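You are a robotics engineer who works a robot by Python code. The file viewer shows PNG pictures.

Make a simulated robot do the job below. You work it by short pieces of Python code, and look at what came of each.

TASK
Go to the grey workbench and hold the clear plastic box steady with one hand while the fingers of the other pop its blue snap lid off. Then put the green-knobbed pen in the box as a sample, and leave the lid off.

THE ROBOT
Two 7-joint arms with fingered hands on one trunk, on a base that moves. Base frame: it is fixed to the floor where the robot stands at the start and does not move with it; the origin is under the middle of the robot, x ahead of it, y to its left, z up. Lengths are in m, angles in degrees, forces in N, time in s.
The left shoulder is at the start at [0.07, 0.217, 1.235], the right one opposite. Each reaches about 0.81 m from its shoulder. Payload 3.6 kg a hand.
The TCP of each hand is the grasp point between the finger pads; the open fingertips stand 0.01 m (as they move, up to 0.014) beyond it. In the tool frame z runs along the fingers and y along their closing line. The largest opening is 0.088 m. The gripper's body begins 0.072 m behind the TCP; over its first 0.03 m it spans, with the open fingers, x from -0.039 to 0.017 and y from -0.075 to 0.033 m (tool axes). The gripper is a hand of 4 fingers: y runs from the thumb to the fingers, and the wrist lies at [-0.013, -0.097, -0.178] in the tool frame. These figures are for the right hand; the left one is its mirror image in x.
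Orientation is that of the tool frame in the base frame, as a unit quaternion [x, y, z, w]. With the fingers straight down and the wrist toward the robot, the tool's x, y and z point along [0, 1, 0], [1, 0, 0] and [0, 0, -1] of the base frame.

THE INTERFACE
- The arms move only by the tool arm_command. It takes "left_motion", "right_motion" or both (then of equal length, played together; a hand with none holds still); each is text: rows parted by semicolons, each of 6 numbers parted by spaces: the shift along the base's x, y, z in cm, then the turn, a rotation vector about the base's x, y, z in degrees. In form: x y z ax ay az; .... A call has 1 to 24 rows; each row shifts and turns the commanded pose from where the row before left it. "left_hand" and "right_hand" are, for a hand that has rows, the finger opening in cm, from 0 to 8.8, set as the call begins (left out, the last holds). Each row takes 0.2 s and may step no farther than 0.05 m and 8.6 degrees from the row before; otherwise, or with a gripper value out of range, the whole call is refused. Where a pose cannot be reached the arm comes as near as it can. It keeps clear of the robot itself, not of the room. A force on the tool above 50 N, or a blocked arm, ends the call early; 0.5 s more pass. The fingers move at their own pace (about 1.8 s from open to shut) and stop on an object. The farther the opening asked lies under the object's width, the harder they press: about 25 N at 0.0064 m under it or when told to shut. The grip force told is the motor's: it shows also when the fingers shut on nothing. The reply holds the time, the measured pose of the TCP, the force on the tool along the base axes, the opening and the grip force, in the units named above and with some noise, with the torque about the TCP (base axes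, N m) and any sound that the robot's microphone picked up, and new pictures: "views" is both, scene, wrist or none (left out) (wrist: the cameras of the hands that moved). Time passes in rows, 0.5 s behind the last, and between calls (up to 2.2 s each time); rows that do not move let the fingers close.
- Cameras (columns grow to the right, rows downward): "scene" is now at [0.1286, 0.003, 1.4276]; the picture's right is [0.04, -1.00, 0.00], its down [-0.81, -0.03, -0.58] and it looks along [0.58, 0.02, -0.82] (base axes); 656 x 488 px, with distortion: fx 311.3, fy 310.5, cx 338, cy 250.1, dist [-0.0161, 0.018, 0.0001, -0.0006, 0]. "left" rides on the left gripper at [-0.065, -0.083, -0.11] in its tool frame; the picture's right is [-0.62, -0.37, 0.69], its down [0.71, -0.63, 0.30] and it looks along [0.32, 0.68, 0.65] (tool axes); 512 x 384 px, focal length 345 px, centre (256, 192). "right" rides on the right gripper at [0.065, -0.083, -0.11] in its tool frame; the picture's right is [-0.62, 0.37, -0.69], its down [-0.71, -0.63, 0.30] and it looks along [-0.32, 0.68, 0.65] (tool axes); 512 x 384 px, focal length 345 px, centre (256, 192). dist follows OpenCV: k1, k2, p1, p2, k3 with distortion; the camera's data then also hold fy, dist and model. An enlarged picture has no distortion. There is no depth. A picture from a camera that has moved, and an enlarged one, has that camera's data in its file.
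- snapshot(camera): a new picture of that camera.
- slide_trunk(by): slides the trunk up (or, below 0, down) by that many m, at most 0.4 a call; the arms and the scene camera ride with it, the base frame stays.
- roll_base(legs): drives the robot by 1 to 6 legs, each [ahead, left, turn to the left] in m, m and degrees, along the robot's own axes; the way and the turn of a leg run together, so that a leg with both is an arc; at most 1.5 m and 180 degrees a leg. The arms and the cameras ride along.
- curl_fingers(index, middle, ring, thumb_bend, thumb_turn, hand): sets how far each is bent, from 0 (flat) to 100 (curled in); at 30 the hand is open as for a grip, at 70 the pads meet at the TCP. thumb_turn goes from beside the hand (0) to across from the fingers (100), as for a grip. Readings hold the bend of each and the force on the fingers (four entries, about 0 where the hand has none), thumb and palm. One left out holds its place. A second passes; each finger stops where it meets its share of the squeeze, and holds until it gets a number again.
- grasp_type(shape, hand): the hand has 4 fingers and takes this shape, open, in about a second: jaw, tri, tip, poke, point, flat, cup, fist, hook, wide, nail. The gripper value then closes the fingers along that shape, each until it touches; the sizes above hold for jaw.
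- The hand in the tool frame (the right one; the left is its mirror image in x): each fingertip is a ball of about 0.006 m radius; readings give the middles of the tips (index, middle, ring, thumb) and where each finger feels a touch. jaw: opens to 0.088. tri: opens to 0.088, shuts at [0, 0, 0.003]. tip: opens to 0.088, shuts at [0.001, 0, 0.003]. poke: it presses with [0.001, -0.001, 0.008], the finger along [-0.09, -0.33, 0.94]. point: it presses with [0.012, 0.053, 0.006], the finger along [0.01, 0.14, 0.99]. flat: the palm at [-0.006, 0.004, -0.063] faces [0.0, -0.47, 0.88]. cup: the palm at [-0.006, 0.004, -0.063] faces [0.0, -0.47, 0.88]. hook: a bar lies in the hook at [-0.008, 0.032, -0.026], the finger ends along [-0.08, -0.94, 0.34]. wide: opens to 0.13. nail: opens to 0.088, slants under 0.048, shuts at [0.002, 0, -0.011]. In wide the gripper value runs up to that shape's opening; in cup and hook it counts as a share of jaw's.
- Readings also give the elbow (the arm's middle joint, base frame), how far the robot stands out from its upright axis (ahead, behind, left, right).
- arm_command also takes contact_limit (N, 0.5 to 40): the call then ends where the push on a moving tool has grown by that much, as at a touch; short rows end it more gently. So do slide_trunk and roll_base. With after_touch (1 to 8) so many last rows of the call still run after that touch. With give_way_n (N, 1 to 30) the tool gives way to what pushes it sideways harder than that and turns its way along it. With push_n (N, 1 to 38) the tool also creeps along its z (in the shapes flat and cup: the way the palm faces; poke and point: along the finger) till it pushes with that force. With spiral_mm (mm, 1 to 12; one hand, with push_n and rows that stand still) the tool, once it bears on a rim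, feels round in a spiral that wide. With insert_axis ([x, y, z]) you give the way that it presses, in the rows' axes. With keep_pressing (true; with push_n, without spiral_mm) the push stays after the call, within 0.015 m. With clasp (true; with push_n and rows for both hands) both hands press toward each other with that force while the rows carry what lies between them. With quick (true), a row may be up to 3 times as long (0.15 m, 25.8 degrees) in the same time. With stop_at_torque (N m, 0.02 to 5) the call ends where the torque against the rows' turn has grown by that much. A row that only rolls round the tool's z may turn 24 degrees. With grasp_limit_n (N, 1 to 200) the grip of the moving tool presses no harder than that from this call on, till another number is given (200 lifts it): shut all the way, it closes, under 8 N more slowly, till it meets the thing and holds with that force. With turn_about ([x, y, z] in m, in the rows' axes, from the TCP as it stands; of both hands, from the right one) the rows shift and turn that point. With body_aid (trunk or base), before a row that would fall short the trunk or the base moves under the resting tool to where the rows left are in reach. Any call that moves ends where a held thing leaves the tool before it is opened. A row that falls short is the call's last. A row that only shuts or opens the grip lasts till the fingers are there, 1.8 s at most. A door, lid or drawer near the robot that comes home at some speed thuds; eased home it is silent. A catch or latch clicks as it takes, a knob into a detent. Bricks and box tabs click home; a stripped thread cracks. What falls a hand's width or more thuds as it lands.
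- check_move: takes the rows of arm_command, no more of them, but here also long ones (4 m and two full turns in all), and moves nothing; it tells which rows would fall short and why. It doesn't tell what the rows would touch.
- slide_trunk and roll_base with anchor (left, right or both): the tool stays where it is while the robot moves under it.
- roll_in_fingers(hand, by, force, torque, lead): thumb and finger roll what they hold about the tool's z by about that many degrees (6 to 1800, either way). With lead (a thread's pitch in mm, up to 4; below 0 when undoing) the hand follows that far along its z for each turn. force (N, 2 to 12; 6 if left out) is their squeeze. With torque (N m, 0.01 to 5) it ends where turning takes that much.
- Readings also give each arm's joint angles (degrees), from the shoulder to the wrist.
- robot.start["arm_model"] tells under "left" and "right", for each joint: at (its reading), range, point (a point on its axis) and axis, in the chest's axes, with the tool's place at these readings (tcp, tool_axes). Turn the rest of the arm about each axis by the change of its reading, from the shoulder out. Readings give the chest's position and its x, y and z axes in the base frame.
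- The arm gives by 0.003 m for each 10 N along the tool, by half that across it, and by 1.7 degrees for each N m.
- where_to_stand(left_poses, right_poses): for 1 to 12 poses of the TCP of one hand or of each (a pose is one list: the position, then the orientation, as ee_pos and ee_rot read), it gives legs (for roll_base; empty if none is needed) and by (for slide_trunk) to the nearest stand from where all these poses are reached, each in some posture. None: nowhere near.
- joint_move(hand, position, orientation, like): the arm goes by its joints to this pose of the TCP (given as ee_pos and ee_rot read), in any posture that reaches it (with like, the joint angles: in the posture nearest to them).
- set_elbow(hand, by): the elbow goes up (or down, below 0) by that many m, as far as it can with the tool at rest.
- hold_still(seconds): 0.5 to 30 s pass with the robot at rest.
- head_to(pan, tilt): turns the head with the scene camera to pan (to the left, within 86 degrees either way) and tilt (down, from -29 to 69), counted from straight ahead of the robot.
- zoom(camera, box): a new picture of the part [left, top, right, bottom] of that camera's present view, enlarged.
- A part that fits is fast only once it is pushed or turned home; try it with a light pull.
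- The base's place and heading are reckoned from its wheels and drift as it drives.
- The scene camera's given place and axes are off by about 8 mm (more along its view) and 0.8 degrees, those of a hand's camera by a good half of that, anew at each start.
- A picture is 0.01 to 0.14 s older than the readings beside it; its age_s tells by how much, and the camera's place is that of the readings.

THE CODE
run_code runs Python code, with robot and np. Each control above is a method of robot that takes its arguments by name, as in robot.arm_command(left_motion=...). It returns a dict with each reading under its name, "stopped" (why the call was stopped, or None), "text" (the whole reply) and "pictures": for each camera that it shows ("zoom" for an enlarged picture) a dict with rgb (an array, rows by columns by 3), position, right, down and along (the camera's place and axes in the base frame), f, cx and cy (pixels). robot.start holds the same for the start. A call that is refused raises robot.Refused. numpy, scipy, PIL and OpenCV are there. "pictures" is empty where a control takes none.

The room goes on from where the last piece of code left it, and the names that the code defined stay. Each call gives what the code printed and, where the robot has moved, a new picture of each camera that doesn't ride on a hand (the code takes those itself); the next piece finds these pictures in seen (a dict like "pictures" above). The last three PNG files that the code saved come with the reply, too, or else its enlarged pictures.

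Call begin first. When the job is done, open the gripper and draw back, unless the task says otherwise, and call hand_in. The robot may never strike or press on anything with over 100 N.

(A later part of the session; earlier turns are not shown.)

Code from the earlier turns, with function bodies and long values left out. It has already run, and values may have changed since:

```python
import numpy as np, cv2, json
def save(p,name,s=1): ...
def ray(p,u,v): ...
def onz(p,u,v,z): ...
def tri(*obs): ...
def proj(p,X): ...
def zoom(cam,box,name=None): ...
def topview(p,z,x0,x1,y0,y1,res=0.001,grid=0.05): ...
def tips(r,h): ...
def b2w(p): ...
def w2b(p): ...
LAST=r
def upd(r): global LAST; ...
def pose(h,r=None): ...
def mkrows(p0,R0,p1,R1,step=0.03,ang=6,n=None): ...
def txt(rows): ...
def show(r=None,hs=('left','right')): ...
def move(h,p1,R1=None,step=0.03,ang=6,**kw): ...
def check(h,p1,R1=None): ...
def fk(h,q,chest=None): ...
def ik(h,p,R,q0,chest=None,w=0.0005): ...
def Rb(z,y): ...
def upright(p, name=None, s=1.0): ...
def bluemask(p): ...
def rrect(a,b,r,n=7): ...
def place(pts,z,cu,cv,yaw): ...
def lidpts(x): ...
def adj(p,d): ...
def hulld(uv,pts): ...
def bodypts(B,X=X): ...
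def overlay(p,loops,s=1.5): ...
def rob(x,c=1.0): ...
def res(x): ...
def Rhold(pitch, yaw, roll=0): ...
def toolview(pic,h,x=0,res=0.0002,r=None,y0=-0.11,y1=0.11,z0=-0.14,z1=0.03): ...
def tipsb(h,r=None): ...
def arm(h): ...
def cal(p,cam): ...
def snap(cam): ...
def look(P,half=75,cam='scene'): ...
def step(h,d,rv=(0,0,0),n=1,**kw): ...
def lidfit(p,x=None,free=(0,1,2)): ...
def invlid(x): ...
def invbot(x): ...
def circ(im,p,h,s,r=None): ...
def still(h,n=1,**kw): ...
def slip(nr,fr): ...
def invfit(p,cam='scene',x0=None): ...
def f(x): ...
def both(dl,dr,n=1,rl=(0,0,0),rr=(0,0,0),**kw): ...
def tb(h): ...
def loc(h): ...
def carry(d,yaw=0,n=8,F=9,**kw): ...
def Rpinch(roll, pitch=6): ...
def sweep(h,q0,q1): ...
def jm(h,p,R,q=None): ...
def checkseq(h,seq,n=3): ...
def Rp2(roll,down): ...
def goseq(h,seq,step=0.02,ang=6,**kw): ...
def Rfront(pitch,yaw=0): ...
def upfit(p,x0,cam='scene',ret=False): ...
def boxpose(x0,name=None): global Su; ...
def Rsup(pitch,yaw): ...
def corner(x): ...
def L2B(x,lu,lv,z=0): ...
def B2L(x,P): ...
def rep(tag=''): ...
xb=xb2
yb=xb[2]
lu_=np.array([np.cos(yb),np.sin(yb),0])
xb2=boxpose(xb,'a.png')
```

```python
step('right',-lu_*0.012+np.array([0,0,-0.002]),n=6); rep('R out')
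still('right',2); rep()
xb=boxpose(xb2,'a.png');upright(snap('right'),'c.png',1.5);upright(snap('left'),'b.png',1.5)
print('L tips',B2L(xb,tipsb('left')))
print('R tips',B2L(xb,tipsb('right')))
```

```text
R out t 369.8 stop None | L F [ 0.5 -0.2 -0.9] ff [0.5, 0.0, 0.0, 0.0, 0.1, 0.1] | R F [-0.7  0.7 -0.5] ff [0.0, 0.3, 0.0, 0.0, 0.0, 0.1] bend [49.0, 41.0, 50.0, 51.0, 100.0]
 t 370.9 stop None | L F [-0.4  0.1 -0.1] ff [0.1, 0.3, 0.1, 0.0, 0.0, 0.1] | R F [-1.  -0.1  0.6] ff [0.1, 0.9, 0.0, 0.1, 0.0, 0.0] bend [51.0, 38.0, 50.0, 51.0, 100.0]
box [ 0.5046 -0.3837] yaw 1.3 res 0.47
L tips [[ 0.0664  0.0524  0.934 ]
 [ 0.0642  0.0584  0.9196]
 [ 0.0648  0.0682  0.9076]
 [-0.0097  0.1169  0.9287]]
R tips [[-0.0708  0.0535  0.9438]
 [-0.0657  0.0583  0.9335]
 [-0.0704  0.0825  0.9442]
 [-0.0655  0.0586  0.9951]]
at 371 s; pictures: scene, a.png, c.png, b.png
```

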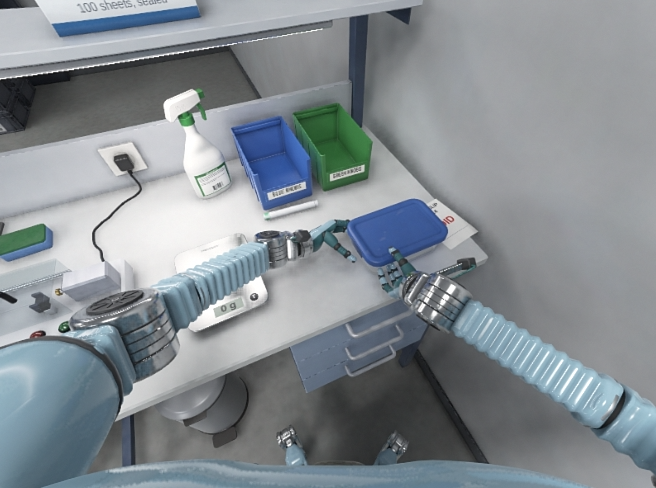

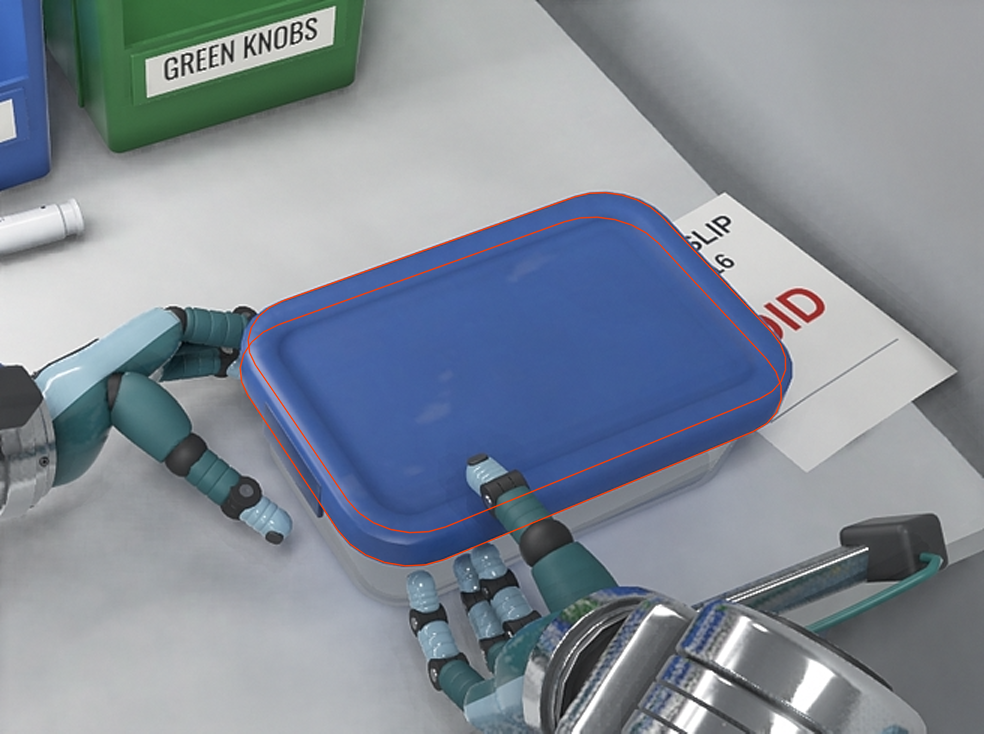

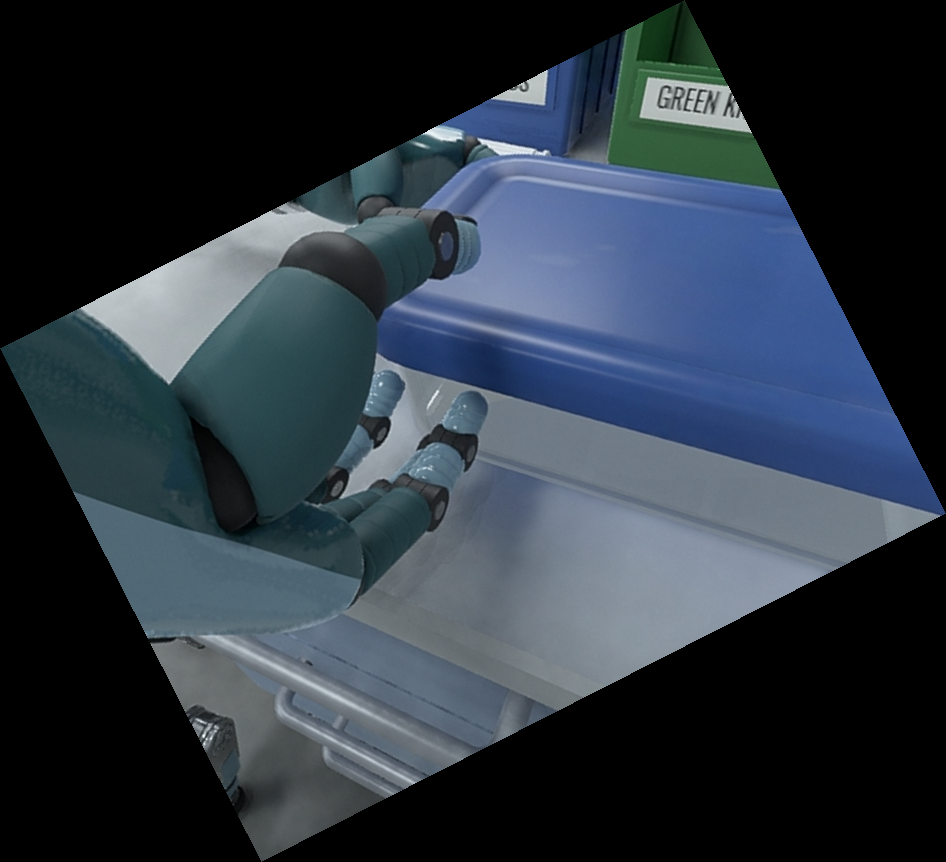

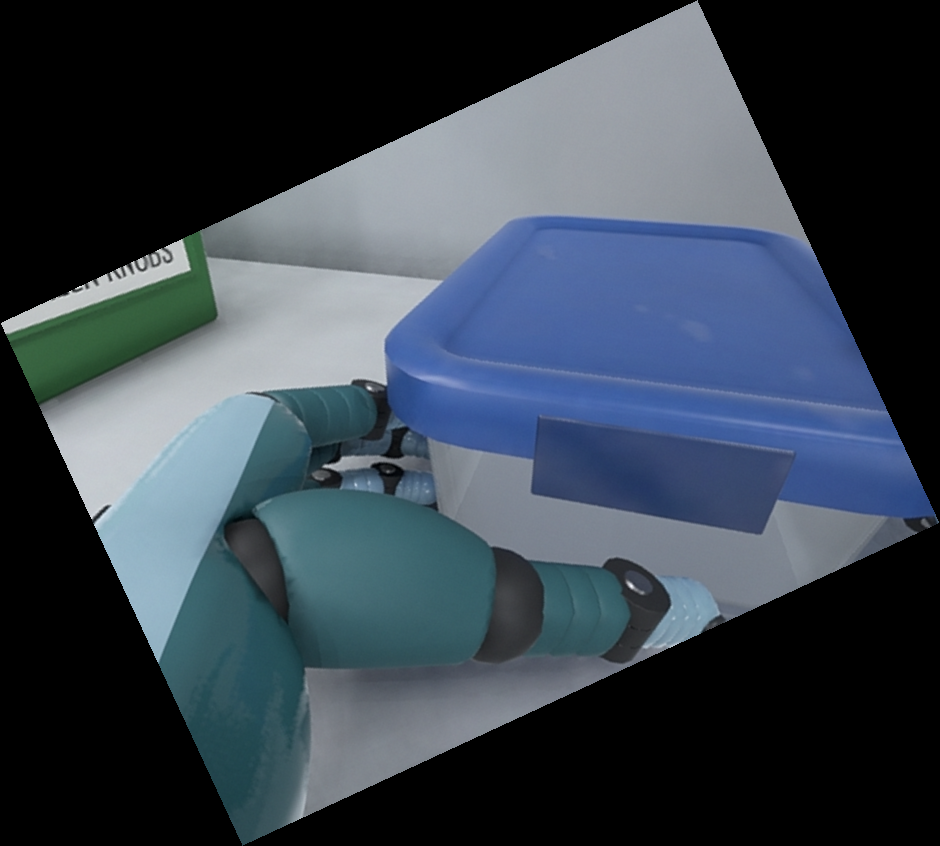

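```python
print(LAST['right_fingertips'],LAST.get('right_touch'),LAST['left_fingertips'],LAST.get('left_touch'))
for i in range(3):
    step('right',-lu_*0.003,n=2); rep('R out'); print(LAST['right_fingertips'],LAST.get('right_touch'))
xb=boxpose(xb,'a.png');upright(snap('right'),'c.png',1.5)
print('L tips',B2L(xb,tipsb('left')))
print('R tips',B2L(xb,tipsb('right')))
```

```text
[[0.0064, 0.0275, 0.003], [0.0011, 0.0374, 0.0084], [-0.0224, 0.0274, 0.0001], [0.0007, -0.024, 0.0031]] [None, [0.0, 0.0389, 0.0125], None, None] [[-0.0052, 0.0501, 0.0022], [0.0095, 0.0447, 0.0038], [0.0234, 0.0391, 0.0001], [0.0008, -0.0496, 0.001]] [None, [0.0068, 0.0406, 0.0055], None, None]
R out t 371.8 stop None | L F [ 0.3 -0.1  0. ] ff [0.0, 0.2, 0.0, 0.1, 0.0, 0.0] | R F [ 0.1 -0.5 -0.5] ff [0.0, 0.0, 0.1, 0.0, 0.0, 0.0] bend [51.0, 35.0, 50.0, 51.0, 100.0]
[[0.0061, 0.0264, 0.0035], [0.0014, 0.0396, 0.009], [-0.0224, 0.0274, 0.0001], [0.0007, -0.024, 0.0031]] None
R out t 372.5 stop None | L F [-0.2  0.3 -0.2] ff [0.0, 0.1, 0.0, 0.0, 0.0, 0.0] | R F [ 0.5 -0.1 -0.5] ff [0.0, 0.0, 0.0, 0.1, 0.0, 0.0] bend [51.0, 35.0, 50.0, 51.0, 100.0]
[[0.0061, 0.0264, 0.0035], [0.0014, 0.0396, 0.009], [-0.0224, 0.0274, 0.0001], [0.0007, -0.024, 0.0031]] None
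R out t 373.2 stop None | L F [-1.6 -0.4 -0.3] ff [0.1, 0.0, 0.1, 0.0, 0.1, 0.1] | R F [ 0.8 -0.9 -0.1] ff [0.0, 0.0, 0.1, 0.0, 0.0, 0.0] bend [51.0, 35.0, 50.0, 51.0, 100.0]
[[0.0061, 0.0264, 0.0035], [0.0014, 0.0396, 0.009], [-0.0224, 0.0274, 0.0001], [0.0007, -0.024, 0.0031]] None
box [ 0.5037 -0.3836] yaw 1.8 res 0.47
L tips [[ 0.0656  0.0528  0.934 ]
 [ 0.0662  0.059   0.921 ]
 [ 0.0664  0.0677  0.9078]
 [-0.0078  0.117   0.9288]]
R tips [[-0.077   0.0559  0.9455]
 [-0.0721  0.0601  0.9319]
 [-0.0769  0.0847  0.9448]
 [-0.0724  0.0608  0.9957]]
at 373 s; pictures: scene, a.png, c.png
```

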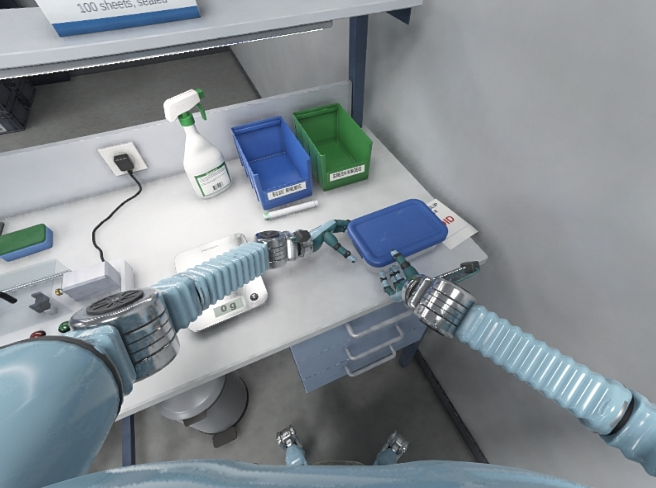

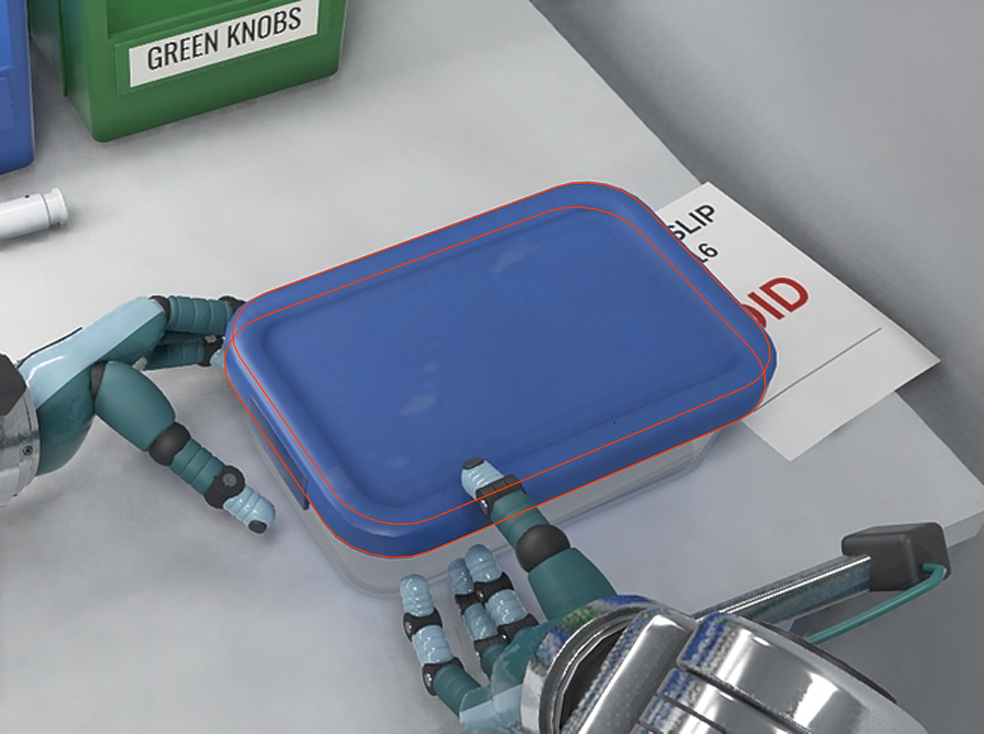

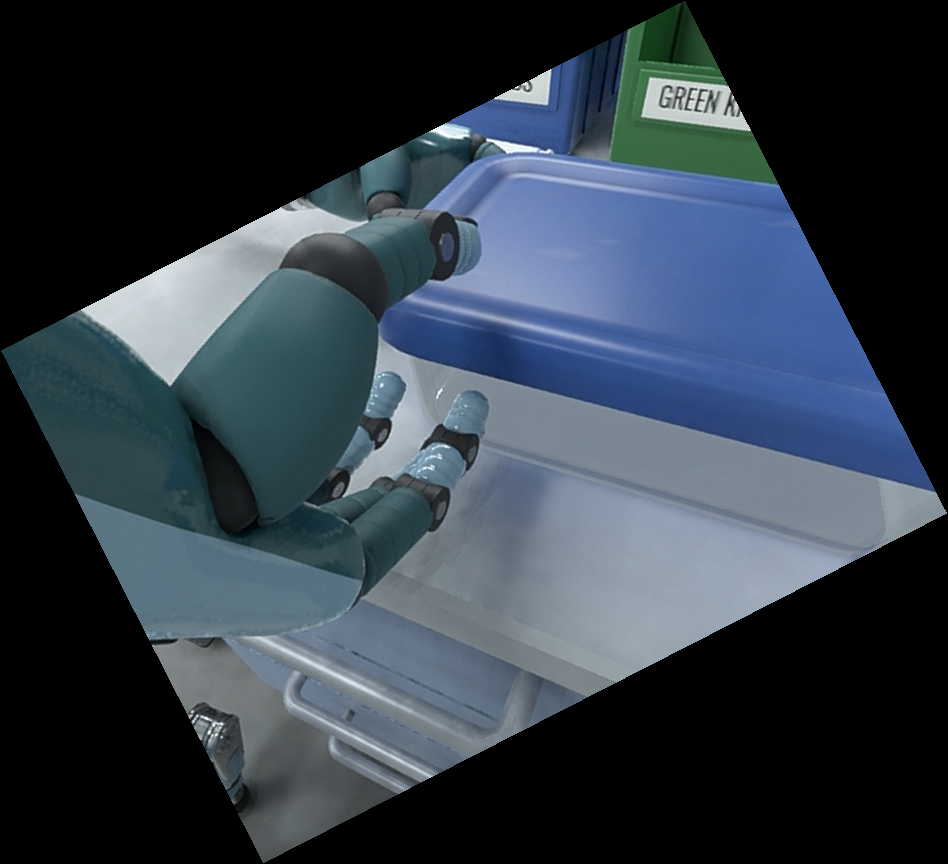

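```python
step('right',[-0.075,0,0.0],n=5); 
upd(robot.grasp_type(shape='jaw',hand='right'))
still('right',1,right_hand=3.0); still('right',2)
show(hs=('right',)); print(tips(LAST,'right')); print(tipsb('right'))
Rr=Rsup(5,0)
p=tb('right')
tp=tipsb('right')[1]-p
goal=np.array([0.379-0.006-0.012,-0.33,0.887])-tp
print(goal, checkseq('right',[(goal,Rr)]))
```

```text
right tcp_b [ 0.3498 -0.3242  0.9725] F_b [-0.2 -0.1  0. ] T_b [ 0.01 -0.03  0.01] open 0.0301 grip 0.0 ff [0.1, 0.0, 0.0, 0.0, 0.0, 0.0] bend [57.0, 56.0, 56.0, 56.0, 100.0]
    elbow_b [-0.0997 -0.4409  1.1442] q [0.1, 58.3, -42.7, 129.1, 2.8, -47.2, -127.9]
    left_mean force [-0.42, -0.22, -0.17]
    right_mean force [-0.3, 0.08, 0.0]
    right joints allow a turn about the tool's z of [50.0, -110.0]
[[ 0.0046  0.0207  0.0035]
 [-0.0093  0.0218  0.0037]
 [-0.0225  0.0212 -0.0002]
 [ 0.     -0.0212  0.002 ]]
[[ 0.3511 -0.329   0.9516]
 [ 0.3525 -0.3151  0.9505]
 [ 0.3499 -0.3016  0.9514]
 [ 0.3536 -0.3246  0.9935]]
[ 0.3583 -0.3391  0.909 ] every row is in reach
right fingertips at the last pose, as now bent (base frame): [[0.47, -0.162, 0.887], [0.465, -0.15, 0.887], [0.456, -0.138, 0.887], [0.471, -0.157, 0.928]]
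at 378 s; pictures: scene
```

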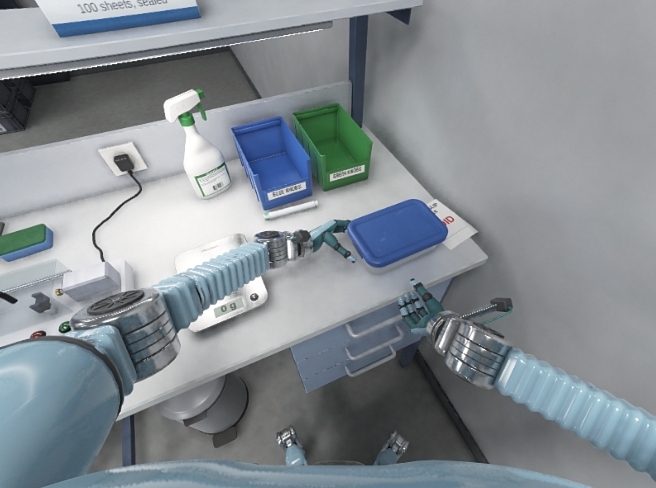

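```python
goseq('right',[(np.array([0.345,-0.335,0.96]),Rr),(np.array([0.345,-0.339,0.909]),Rr),(goal,Rr)])
def rr(tag=''):
    r=LAST
    print(tag,r['clock'],r.get('stopped'),tb('right'),'F',w2b(r.get('right_mean force',r['right_wrist_force'])).round(1),'ff',r['right_finger forces'][:5],'\n     tips',r['right_fingertips'])
step('right',[0.03,0,0],n=10,contact_limit=2); rr('touch')
if LAST['stopped']:
    for i in range(5):
        step('right',[0.0015,0,0]); still('right',2); rr('in')
        if -w2b(LAST['right_wrist_force'])[0]>14: break
upright(snap('right'),'c.png',1.5)
```

```text
touch 381.1 stopped in row 7 (right hand): the force on the tool changed by as much as was asked; the commanded pose now lies on the row's line, as far along as the tool got [ 0.3738 -0.3397  0.9073] F [-0.9  0.5 -0.1] ff [0.1, 0.0, 0.1, 0.0, 0.0] 
     tips [[0.0046, 0.0207, 0.0035], [-0.0093, 0.0218, 0.0037], [-0.0225, 0.0212, -0.0002], [0.0, -0.0212, 0.002]]
in 382.0 None [ 0.374  -0.3392  0.9073] F [-2.6 -0.6  0.5] ff [1.7, 0.7, 0.1, 0.0, 0.1] 
     tips [[0.0046, 0.0207, 0.0035], [-0.0093, 0.0218, 0.0037], [-0.0225, 0.0212, -0.0002], [0.0, -0.0212, 0.002]]
in 383.5 None [ 0.3735 -0.3395  0.9063] F [-5.4 -0.4  0.1] ff [0.1, 4.2, 0.1, 0.0, 0.0] 
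     tips [[0.0053, 0.0213, 0.0026], [-0.0084, 0.0204, 0.0025], [-0.0225, 0.0212, -0.0002], [0.0, -0.0212, 0.002]]
in 384.7 None [ 0.3731 -0.3393  0.9061] F [-8.1 -0.8  0.7] ff [2.9, 4.7, 0.0, 0.0, 0.1] 
     tips [[0.0055, 0.0202, 0.0043], [-0.0108, 0.0203, 0.0043], [-0.0225, 0.0212, -0.0002], [0.0, -0.0212, 0.002]]
in 385.8 None [ 0.3748 -0.3387  0.9054] F [-8.4  0.8  0.6] ff [2.8, 5.1, 0.1, 0.0, 0.0] 
     tips [[0.0047, 0.0215, 0.0034], [-0.0083, 0.0211, 0.0023], [-0.0225, 0.0212, -0.0002], [0.0, -0.0212, 0.002]]
in 387.4 None [ 0.3742 -0.3395  0.9054] F [-12.3   0.4   1.8] ff [5.7, 7.3, 0.1, 0.1, 0.0] 
     tips [[0.004, 0.0198, 0.0041], [-0.0098, 0.0204, 0.0026], [-0.0225, 0.0212, -0.0002], [0.0, -0.0212, 0.002]]
at 387 s; pictures: scene, c.png
```

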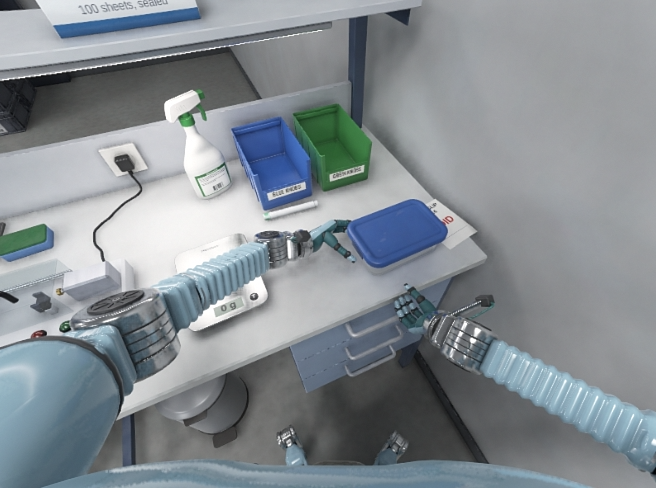

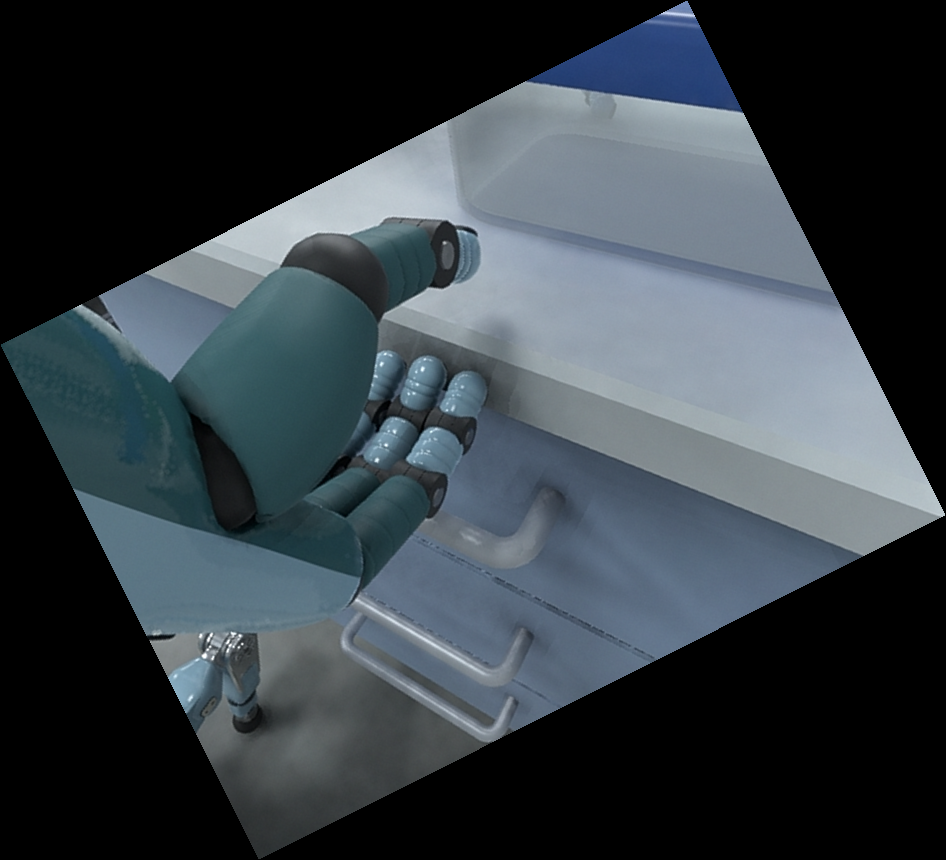

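```python
step('right',[0.003,0,0]); still('right',2); rr('in')
step('right',[0,0,-0.004]); rr('down')
for i in range(3):
    still('right',2); rr('wait')
step('right',[0,0,-0.004]); rr('down')
for i in range(2):
    still('right',2); rr('wait')
step('right',[0,0,0.008],n=2); rr('up')
step('right',[-0.02,0,0],n=4); rr('out')
```

```text
in 389.0 None [ 0.375  -0.3389  0.9065] F [-15.9  -0.8   3.4] ff [9.0, 7.1, 0.0, 0.1, 0.0] 
     tips [[0.0054, 0.0207, 0.0032], [-0.0088, 0.0214, 0.0033], [-0.0225, 0.0212, -0.0002], [0.0, -0.0212, 0.002]]
down 389.7 None [ 0.3741 -0.338   0.9055] F [-17.9  -0.5   6.1] ff [10.2, 7.3, 0.0, 0.0, 0.0] 
     tips [[0.005, 0.0181, 0.0031], [-0.0092, 0.0199, 0.0031], [-0.0225, 0.0212, -0.0002], [0.0, -0.0212, 0.002]]
wait 390.6 None [ 0.3738 -0.338   0.9052] F [-17.8  -0.2   5.8] ff [5.0, 10.9, 0.0, 0.0, 0.0] 
     tips [[0.0054, 0.0232, 0.0044], [-0.0092, 0.0199, 0.0031], [-0.0225, 0.0212, -0.0002], [0.0001, -0.0223, 0.0018]]
wait 391.5 None [ 0.3735 -0.3383  0.9019] F [-16.5  -0.2   3.7] ff [6.7, 10.0, 0.1, 0.0, 0.0] 
     tips [[0.005, 0.0228, 0.003], [-0.0091, 0.0227, 0.0037], [-0.0225, 0.0212, -0.0002], [0.0001, -0.0223, 0.0018]]
wait 392.2 None [ 0.3737 -0.3384  0.9011] F [-15.4  -0.    0.8] ff [4.6, 10.8, 0.0, 0.1, 0.0] 
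     tips [[0.0049, 0.0206, 0.0033], [-0.0096, 0.0213, 0.0033], [-0.0225, 0.0212, -0.0002], [0.0001, -0.0223, 0.0018]]
down 392.7 None [ 0.3728 -0.3394  0.8979] F [-16.6  -0.3   1.8] ff [8.5, 7.6, 0.0, 0.0, 0.0] 
     tips [[0.0048, 0.0196, 0.0034], [-0.0083, 0.0206, 0.0025], [-0.0225, 0.0212, -0.0002], [0.0001, -0.0223, 0.0018]]
wait 393.6 None [ 0.3725 -0.3392  0.8982] F [-16.5  -0.2   2.5] ff [8.1, 8.6, 0.1, 0.1, 0.1] 
     tips [[0.0048, 0.0196, 0.0034], [-0.0083, 0.0206, 0.0025], [-0.0225, 0.0212, -0.0002], [0.0001, -0.0223, 0.0018]]
wait 394.3 None [ 0.3756 -0.339   0.8998] F [-16.1  -0.2   3.7] ff [5.5, 10.9, 0.1, 0.1, 0.0] 
     tips [[0.0049, 0.0203, 0.0035], [-0.0092, 0.0215, 0.0026], [-0.0225, 0.0212, -0.0002], [0.0001, -0.0223, 0.0018]]
up 395.2 None [ 0.3748 -0.3395  0.9037] F [-15.5   0.4  -0.1] ff [1.7, 14.6, 0.0, 0.1, 0.0] 
     tips [[0.0061, 0.0247, 0.0041], [-0.008, 0.0242, 0.0042], [-0.0225, 0.0212, -0.0002], [0.0001, -0.0223, 0.0018]]
out 396.4 None [ 0.3641 -0.339   0.9073] F [-1.1  0.3  0.3] ff [0.1, 0.0, 0.1, 0.1, 0.0] 
     tips [[0.0049, 0.0208, 0.004], [-0.0092, 0.0204, 0.0038], [-0.0225, 0.0212, -0.0002], [0.0001, -0.0223, 0.0018]]
at 396 s; pictures: scene
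```

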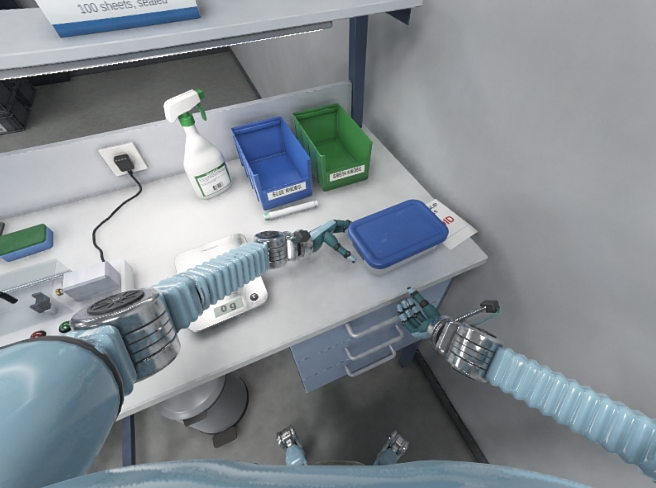

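```python
step('right',[-0.03,0,0],n=3)
upd(robot.grasp_type(shape='poke',hand='right'))
print(LAST['right_fingertips'],LAST['right_bend'])
def Fm(h): return w2b(LAST.get(h+'_mean force',LAST[h+'_wrist_force']))
def fr_test(h,nrm,tan,N=15,nd=2,d=0.004):
    nrm=np.array(nrm,float);tan=np.array(tan,float)
    step(h,nrm*0.04,n=12,contact_limit=2)
    if not LAST['stopped']: print('no touch');return
    print('touch',tb(h),LAST.get(h+'_touch'))
    for i in range(10):
        f=-Fm(h)@nrm
        if f>N-1: break
        step(h,nrm*min(0.004,(N-f)*0.0006+0.0003)); still(h,2)
    def lg(t): print(t,LAST['clock'],tb(h),'F',Fm(h).round(1),'ff',LAST[h+'_finger forces'])
    lg('pressed'); print('   ',LAST[h+'_fingertips'],LAST.get(h+'_touch'))
    for k in range(nd):
        step(h,tan*d); lg('tan')
        for i in range(2): still(h,2); lg('wait')
    step(h,-tan*d*nd*0.5-nrm*0.004); step(h,-nrm*0.03,n=4)
Rk=Rsup(15,0)
tp=w2b(Rk.apply(tips(LAST,'right')[0]))
g=np.array([0.355,-0.33,0.888])-tp
goseq('right',[(g,Rk)]); print(tipsb('right'))
upright(snap('right'),'c.png',1.5)
fr_test('right',[1,0,0],[0,0,-1])
```

```text
[[0.0017, 0.0056, 0.0044], [-0.0078, -0.0029, -0.0372], [-0.0212, -0.0063, -0.0433], [0.0105, 0.0019, -0.032]] [66.0, 91.0, 93.0, 100.0, 93.0]
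[[ 0.3542 -0.3302  0.8935]
 [ 0.3131 -0.3195  0.9079]
 [ 0.3071 -0.307   0.9122]
 [ 0.3181 -0.3315  0.9055]]
touch [ 0.3746 -0.3274  0.8931] None
pressed 406.4 [ 0.3737 -0.3277  0.8944] F [-17.9  -0.3   4.6] ff [18.6, 0.1, 0.1, 0.0, 0.1, 0.0]
    [[0.0026, 0.0002, 0.002], [-0.008, -0.0034, -0.0399], [-0.0206, -0.006, -0.0468], [0.004, -0.0024, -0.0344]] [[0.0045, 0.0014, 0.01], None, None, None]
tan 407.0 [ 0.3735 -0.3289  0.8926] F [-17.3  -0.5   6.4] ff [17.6, 0.0, 0.1, 0.1, 0.0, 0.0]
wait 407.5 [ 0.3735 -0.3289  0.8926] F [-17.4  -0.3   5.7] ff [17.5, 0.0, 0.0, 0.0, 0.0, 0.1]
wait 408.4 [ 0.3737 -0.3291  0.8923] F [-17.2  -0.4   5.8] ff [17.0, 0.1, 0.0, 0.0, 0.1, 0.1]
tan 409.1 [ 0.3747 -0.3281  0.8888] F [-17.7  -0.2   6.3] ff [17.7, 0.1, 0.0, 0.0, 0.0, 0.1]
wait 409.9 [ 0.3742 -0.328   0.8883] F [-17.6  -0.8   5.5] ff [17.7, 0.0, 0.0, 0.0, 0.0, 0.0]
wait 410.8 [ 0.3732 -0.3287  0.8873] F [-18.   -0.5   5. ] ff [17.2, 0.0, 0.0, 0.1, 0.0, 0.0]
at 413 s; pictures: scene, c.png
```

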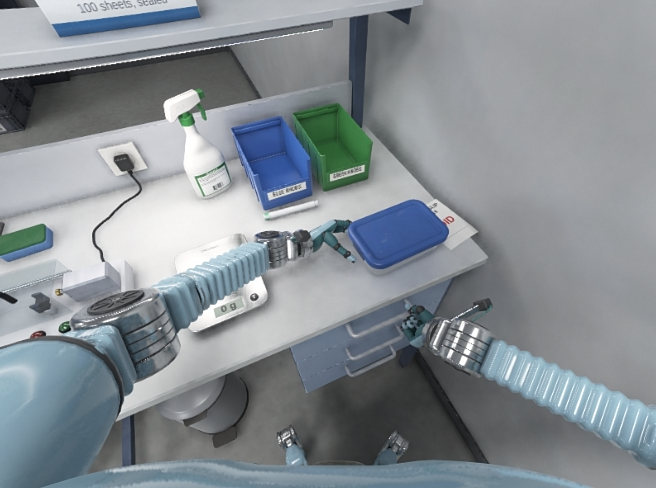

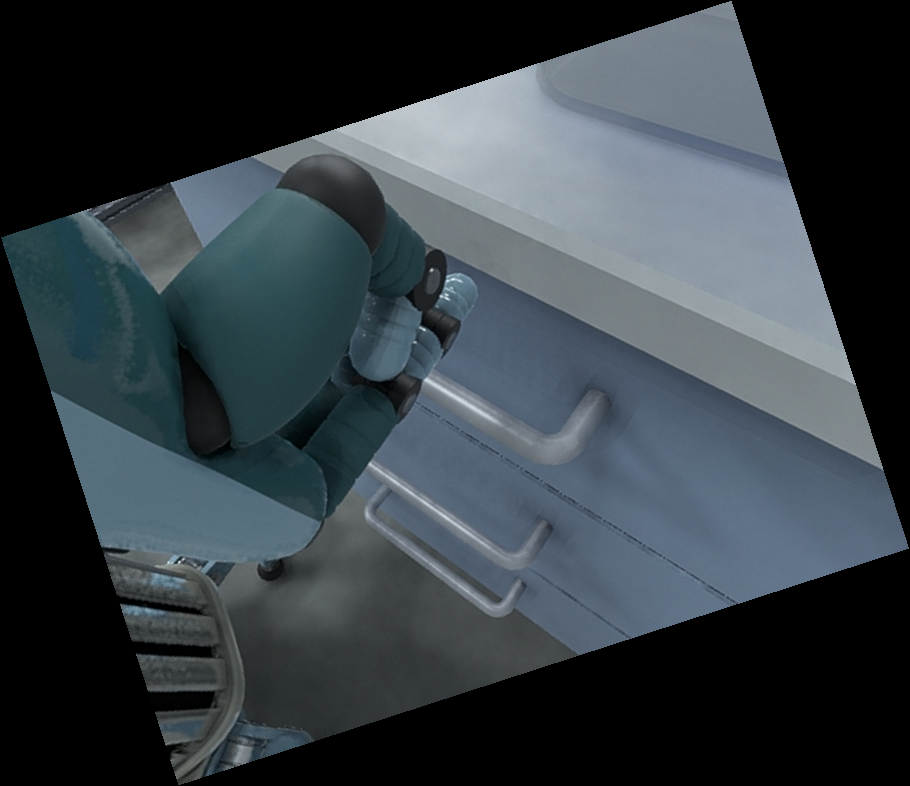

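```python
L=snap('left')
c=cal(L,'left')
P=L2B(xb,0,0.105,0.952)
uv=proj(c,b2w(P))[0]; print(uv)
Zp=zoom('left',[int(uv[0]-80),int(max(0,uv[1]-70)),int(uv[0]+107),int(max(0,uv[1]-70)+140)])
upright(Zp,'b.png',1.6)
xb=boxpose(xb,'a.png')
show()
```

```text
[363.4589 284.5777]
box [ 0.5005 -0.3836] yaw 3.2 res 0.46
left tcp_b [ 0.5332 -0.2969  0.9296] F_b [-0.3  0.6  1.6] T_b [ 0.01 -0.03  0.04] open 0.084 grip 0.1 ff [0.0, 0.0, 0.1, 0.1, 0.0, 0.0] bend [31.0, 35.0, 40.0, 33.0, 97.0]
    elbow_b [0.3672 0.1016 1.1387] q [52.1, 12.3, -80.1, 37.1, -10.8, 36.0, 140.5]
right tcp_b [ 0.3515 -0.328   0.8931] F_b [ 0.2 -0.4 -0.4] T_b [ 0.    0.   -0.02] open 0.0 grip 0.1 ff [0.0, 0.0, 0.0, 0.0, 0.0, 0.0] bend [72.0, 93.0, 95.0, 100.0, 100.0]
    elbow_b [-0.0745 -0.4428  1.1383] q [10.1, 56.0, -54.0, 115.9, 15.1, -43.0, -138.3]
    right joints allow a turn about the tool's z of [40.0, -120.0]
at 413 s; pictures: b.png, a.png
```

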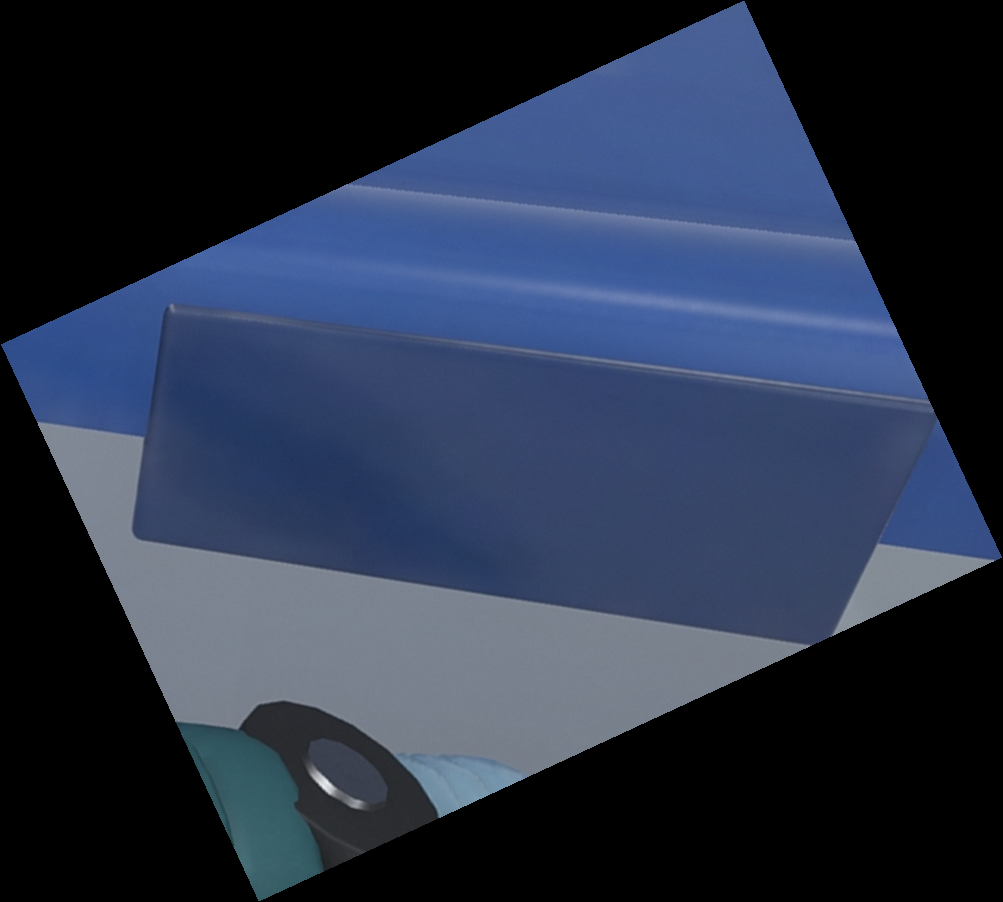

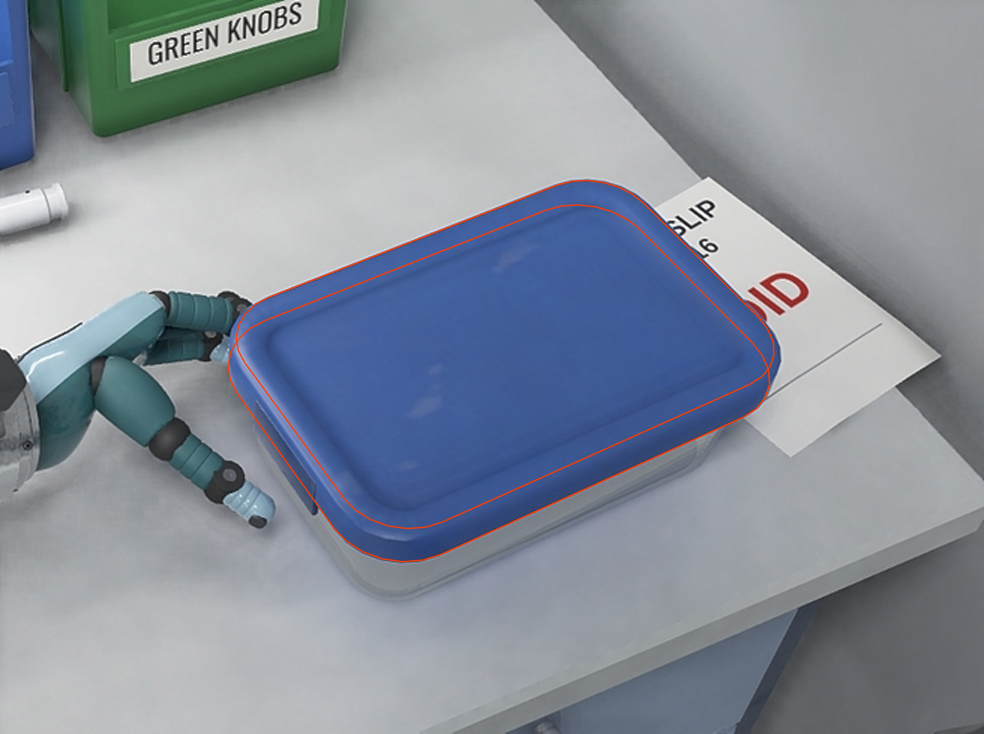

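```python
TJ=np.array([[-0.005,0.049,0.002],[0.009,0.05,0.003],[0.023,0.05,0],[0,-0.05,0.001]])
def wallgap(P): # tip centre distance behind back wall, with draft
    return P[:,0]-(0.056+ (P[:,2]-0.899)*0.09)
for pitch in (12,16,19):
  for yaw in (-37.5,-45):
    for roll in (-20,-15,-10,-5,0,5,10,15,20):
        R=Rhold(pitch,yaw,roll); T=w2b(R.apply(TJ)); T0=T-T[1]+[0.066,0.05,0.925]
        g=wallgap(T0)[:3]
        if np.ptp(g)<0.0022:
            res=[]
            for uc in (0.50,0.447):
                P=np.array([uc+0.066,-0.37+0.05,0.925])-T[1]
                s=checkseq('left',[(P,R)]); res.append(str(s)[:60].replace('\n',' '))
            w=P+w2b(R.apply([0.013,-0.097,-0.178]))
            print(pitch,yaw,roll,g.round(4),T0[:,1].round(3),T0[:,2].round(3),'thumb u',T0[3,0].round(3),'wrist',w.round(3),res)
```

```text
12 -37.5 -20 [0.0084 0.0077 0.0084] [0.046 0.05  0.057 0.1  ] [0.938 0.925 0.913 0.967] thumb u -0.01 wrist [ 0.504 -0.102  1.008] ['every row is in reach left fingertips at the last pose, as n', 'every row is in reach left fingertips at the last pose, as n']
12 -37.5 -15 [0.0074 0.0077 0.0094] [0.047 0.05  0.057 0.103] [0.939 0.925 0.912 0.959] thumb u -0.012 wrist [ 0.503 -0.098  0.996] ['every row is in reach left fingertips at the last pose, as n', 'every row is in reach left fingertips at the last pose, as n']
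12 -45 -20 [0.0079 0.0077 0.0094] [0.046 0.05  0.057 0.109] [0.938 0.925 0.913 0.967] thumb u -0.003 wrist [ 0.533 -0.103  1.008] ['every row is in reach left fingertips at the last pose, as n', 'every row is in reach left fingertips at the last pose, as n']
16 -37.5 -20 [0.0078 0.0077 0.0089] [0.045 0.05  0.058 0.098] [0.938 0.925 0.913 0.967] thumb u -0.012 wrist [ 0.5   -0.107  1.02 ] ['every row is in reach left fingertips at the last pose, as n', 'every row is in reach left fingertips at the last pose, as n']
19 -37.5 -20 [0.0074 0.0077 0.0092] [0.045 0.05  0.059 0.096] [0.938 0.925 0.914 0.966] thumb u -0.013 wrist [ 0.497 -0.111  1.028] ['every row is in reach left fingertips at the last pose, as n', 'every row is in reach left fingertips at the last pose, as n']
at 413 s; pictures: scene
```

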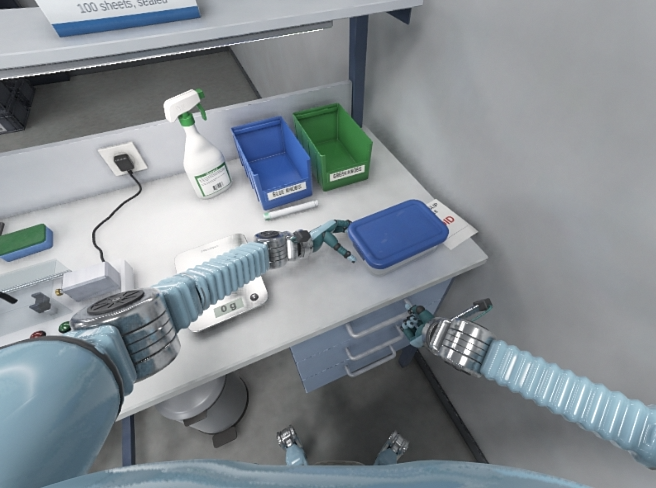

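```python
def axes(xb):
    y=xb[2]; return np.array([np.cos(y),np.sin(y),0]),np.array([-np.sin(y),np.cos(y),0])
lu_,lv_=axes(xb)
step('left',lu_*0.012+lv_*0.02+np.array([0,0,0.004]),n=4)
upd(robot.grasp_type(shape='jaw',hand='left')); still('left',2)
print(LAST['left_fingertips'])
RL=Rhold(12,-45+np.degrees(xb[2])*0.5,-22)
T=w2b(RL.apply(TJ))
PL=L2B(xb,0.0644+0.010,0.054+0.012,0.926)-T[1]
print(checkseq('left',[(PL,RL)]))
goseq('left',[(PL,RL)],step=0.008,ang=4); rep()
print('L tips',B2L(xb,tipsb('left')))
# right hand
step('right',[-0.01,0,0.08],n=5)
upd(robot.grasp_type(shape='jaw',hand='right')); still('right',1,right_hand=4.2); still('right',2)
print(LAST['right_fingertips'])
xb=boxpose(xb,'a.png');upright(snap('left'),'b.png',1.5)
```

```text
[[-0.0051, 0.048, 0.0023], [0.0092, 0.0494, 0.003], [0.0224, 0.05, 0.0012], [-0.0004, -0.0505, 0.001]]
every row is in reach
left fingertips at the last pose, as now bent (base frame): [[0.651, -0.051, 0.938], [0.648, -0.047, 0.925], [0.646, -0.041, 0.913], [0.561, -0.025, 0.971]]
 t 417.0 stop None | L F [-0.3  0.5 -0.7] ff [0.0, 0.1, 0.0, 0.0, 0.0, 0.0] | R F [ 0.1 -0.  -0.2] ff [0.0, 0.0, 0.1, 0.0, 0.1, 0.0] bend [71.0, 93.0, 95.0, 100.0, 100.0]
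L tips [[0.0762 0.0618 0.939 ]
 [0.0749 0.0663 0.9254]
 [0.0751 0.0725 0.9136]
 [0.0083 0.1256 0.9714]]
[[0.0047, 0.0269, 0.0032], [-0.0096, 0.0271, 0.004], [-0.0233, 0.0283, -0.0002], [0.0005, -0.0278, 0.0023]]
box [ 0.5007 -0.3837] yaw 3.1 res 0.5
at 421 s; pictures: scene, a.png, b.png
```

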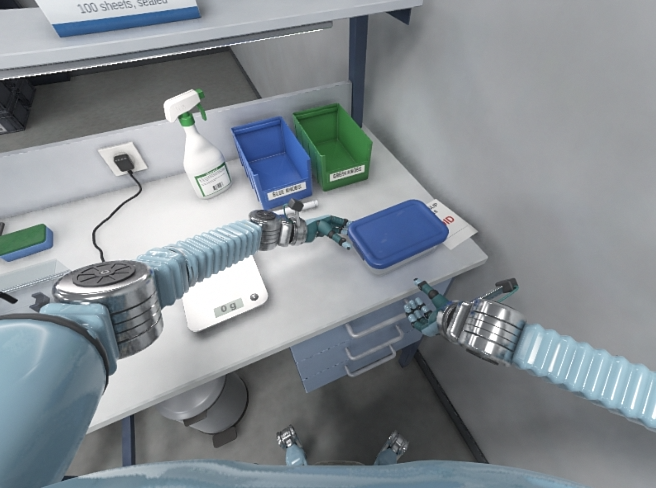

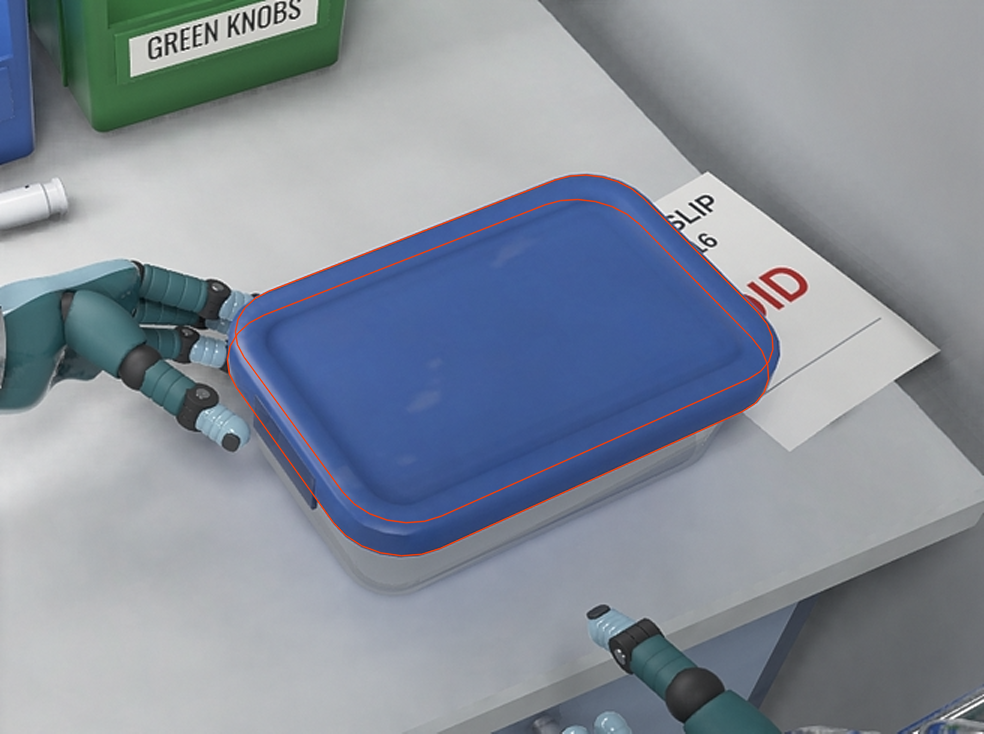

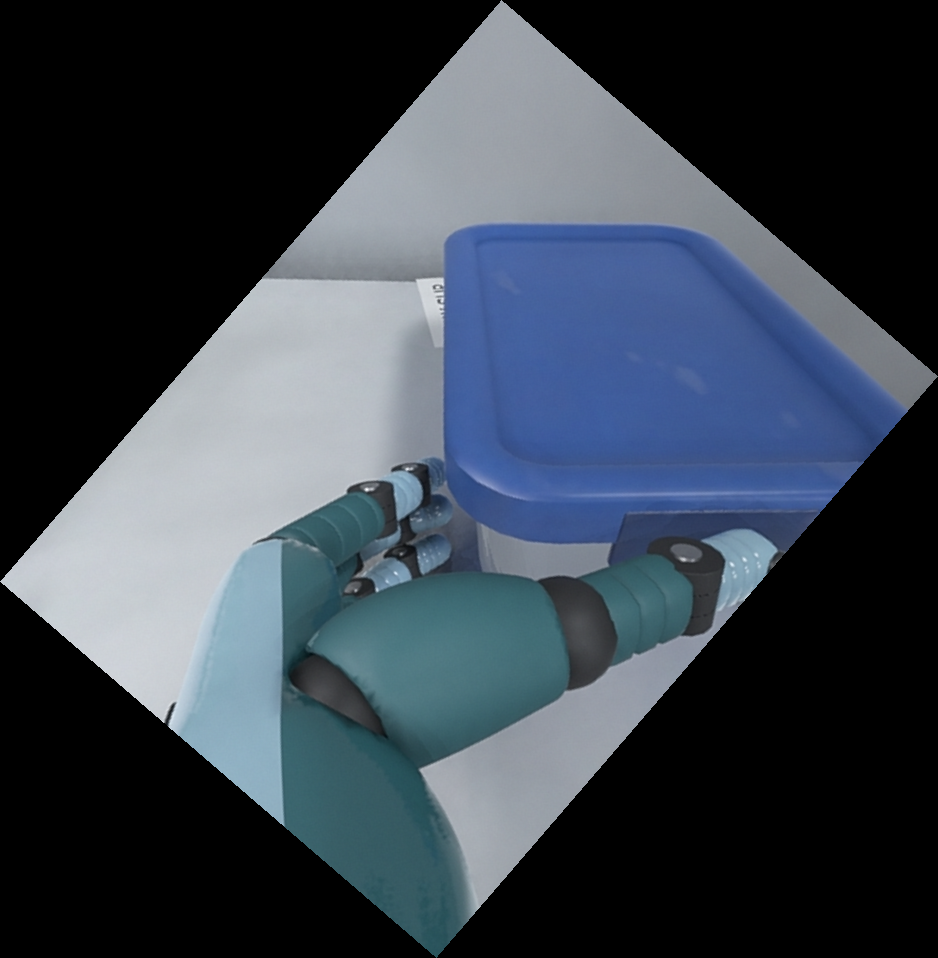

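```python
lu_,lv_=axes(xb)
step('left',-lv_*0.0105-lu_*0.006,n=4)
step('left',-lu_*0.004,n=4); rep('L')
print('L tips',B2L(xb,tipsb('left')))
Rr=Rsup(5,np.degrees(xb[2])-5)
T=w2b(Rr.apply(tips(LAST,'right')))
PR=L2B(xb,-0.0652-0.012,0.052,0.935)-T[1]
goseq('right',[(PR+[-0.04,0,0.0],Rr),(PR,Rr)],step=0.012); rep('R')
print('R tips',B2L(xb,tipsb('right')))
step('right',lu_*0.02,n=12,contact_limit=2.5); rep('R touch')
print('R tips',B2L(xb,tipsb('right'))); print('L tips',B2L(xb,tipsb('left')))
xb=boxpose(xb,'a.png');upright(snap('left'),'b.png',1.5);upright(snap('right'),'c.png',1.5)
```

```text
L t 423.6 stop None | L F [1.9 0.9 0. ] ff [0.2, 0.1, 0.0, 0.0, 0.0, 0.0] | R F [ 0.  -0.2  0. ] ff [0.0, 0.0, 0.1, 0.0, 0.0, 0.0] bend [51.0, 51.0, 51.0, 50.0, 100.0]
L tips [[ 0.0644  0.0519  0.9387]
 [ 0.0641  0.0552  0.9248]
 [ 0.0633  0.0625  0.9133]
 [-0.0036  0.1157  0.9709]]
R t 425.6 stop None | L F [ 0.8  0.1 -0.7] ff [0.1, 0.1, 0.0, 0.1, 0.1, 0.1] | R F [ 0.  -0.1 -1.1] ff [0.0, 0.0, 0.0, 0.0, 0.1, 0.0] bend [51.0, 51.0, 51.0, 50.0, 100.0]
R tips [[-0.0781  0.0401  0.9361]
 [-0.076   0.0543  0.9359]
 [-0.079   0.0683  0.9351]
 [-0.0737  0.0439  0.9907]]
R touch t 428.0 stop stopped in row 9 (right hand): the force on the tool changed by as much as was asked; the commanded pose now lies on the row's line, as far along as the tool got | L F [ 1.3  0.7 -0.8] ff [0.5, 1.1, 0.0, 0.0, 0.0, 0.1] | R F [-1.  -0.2 -0.4] ff [0.1, 1.3, 0.0, 0.0, 0.0, 0.0] bend [51.0, 51.0, 51.0, 50.0, 100.0]
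R tips [[-0.0674  0.0389  0.9348]
 [-0.0664  0.0521  0.9346]
 [-0.0684  0.0671  0.9338]
 [-0.0629  0.0426  0.9894]]
L tips [[ 0.0658  0.0521  0.9381]
 [ 0.0647  0.0557  0.9237]
 [ 0.064   0.0631  0.913 ]
 [-0.0029  0.1158  0.97  ]]
box [ 0.5016 -0.3839] yaw 3.7 res 0.42
at 428 s; pictures: scene, a.png, b.png, c.png
```

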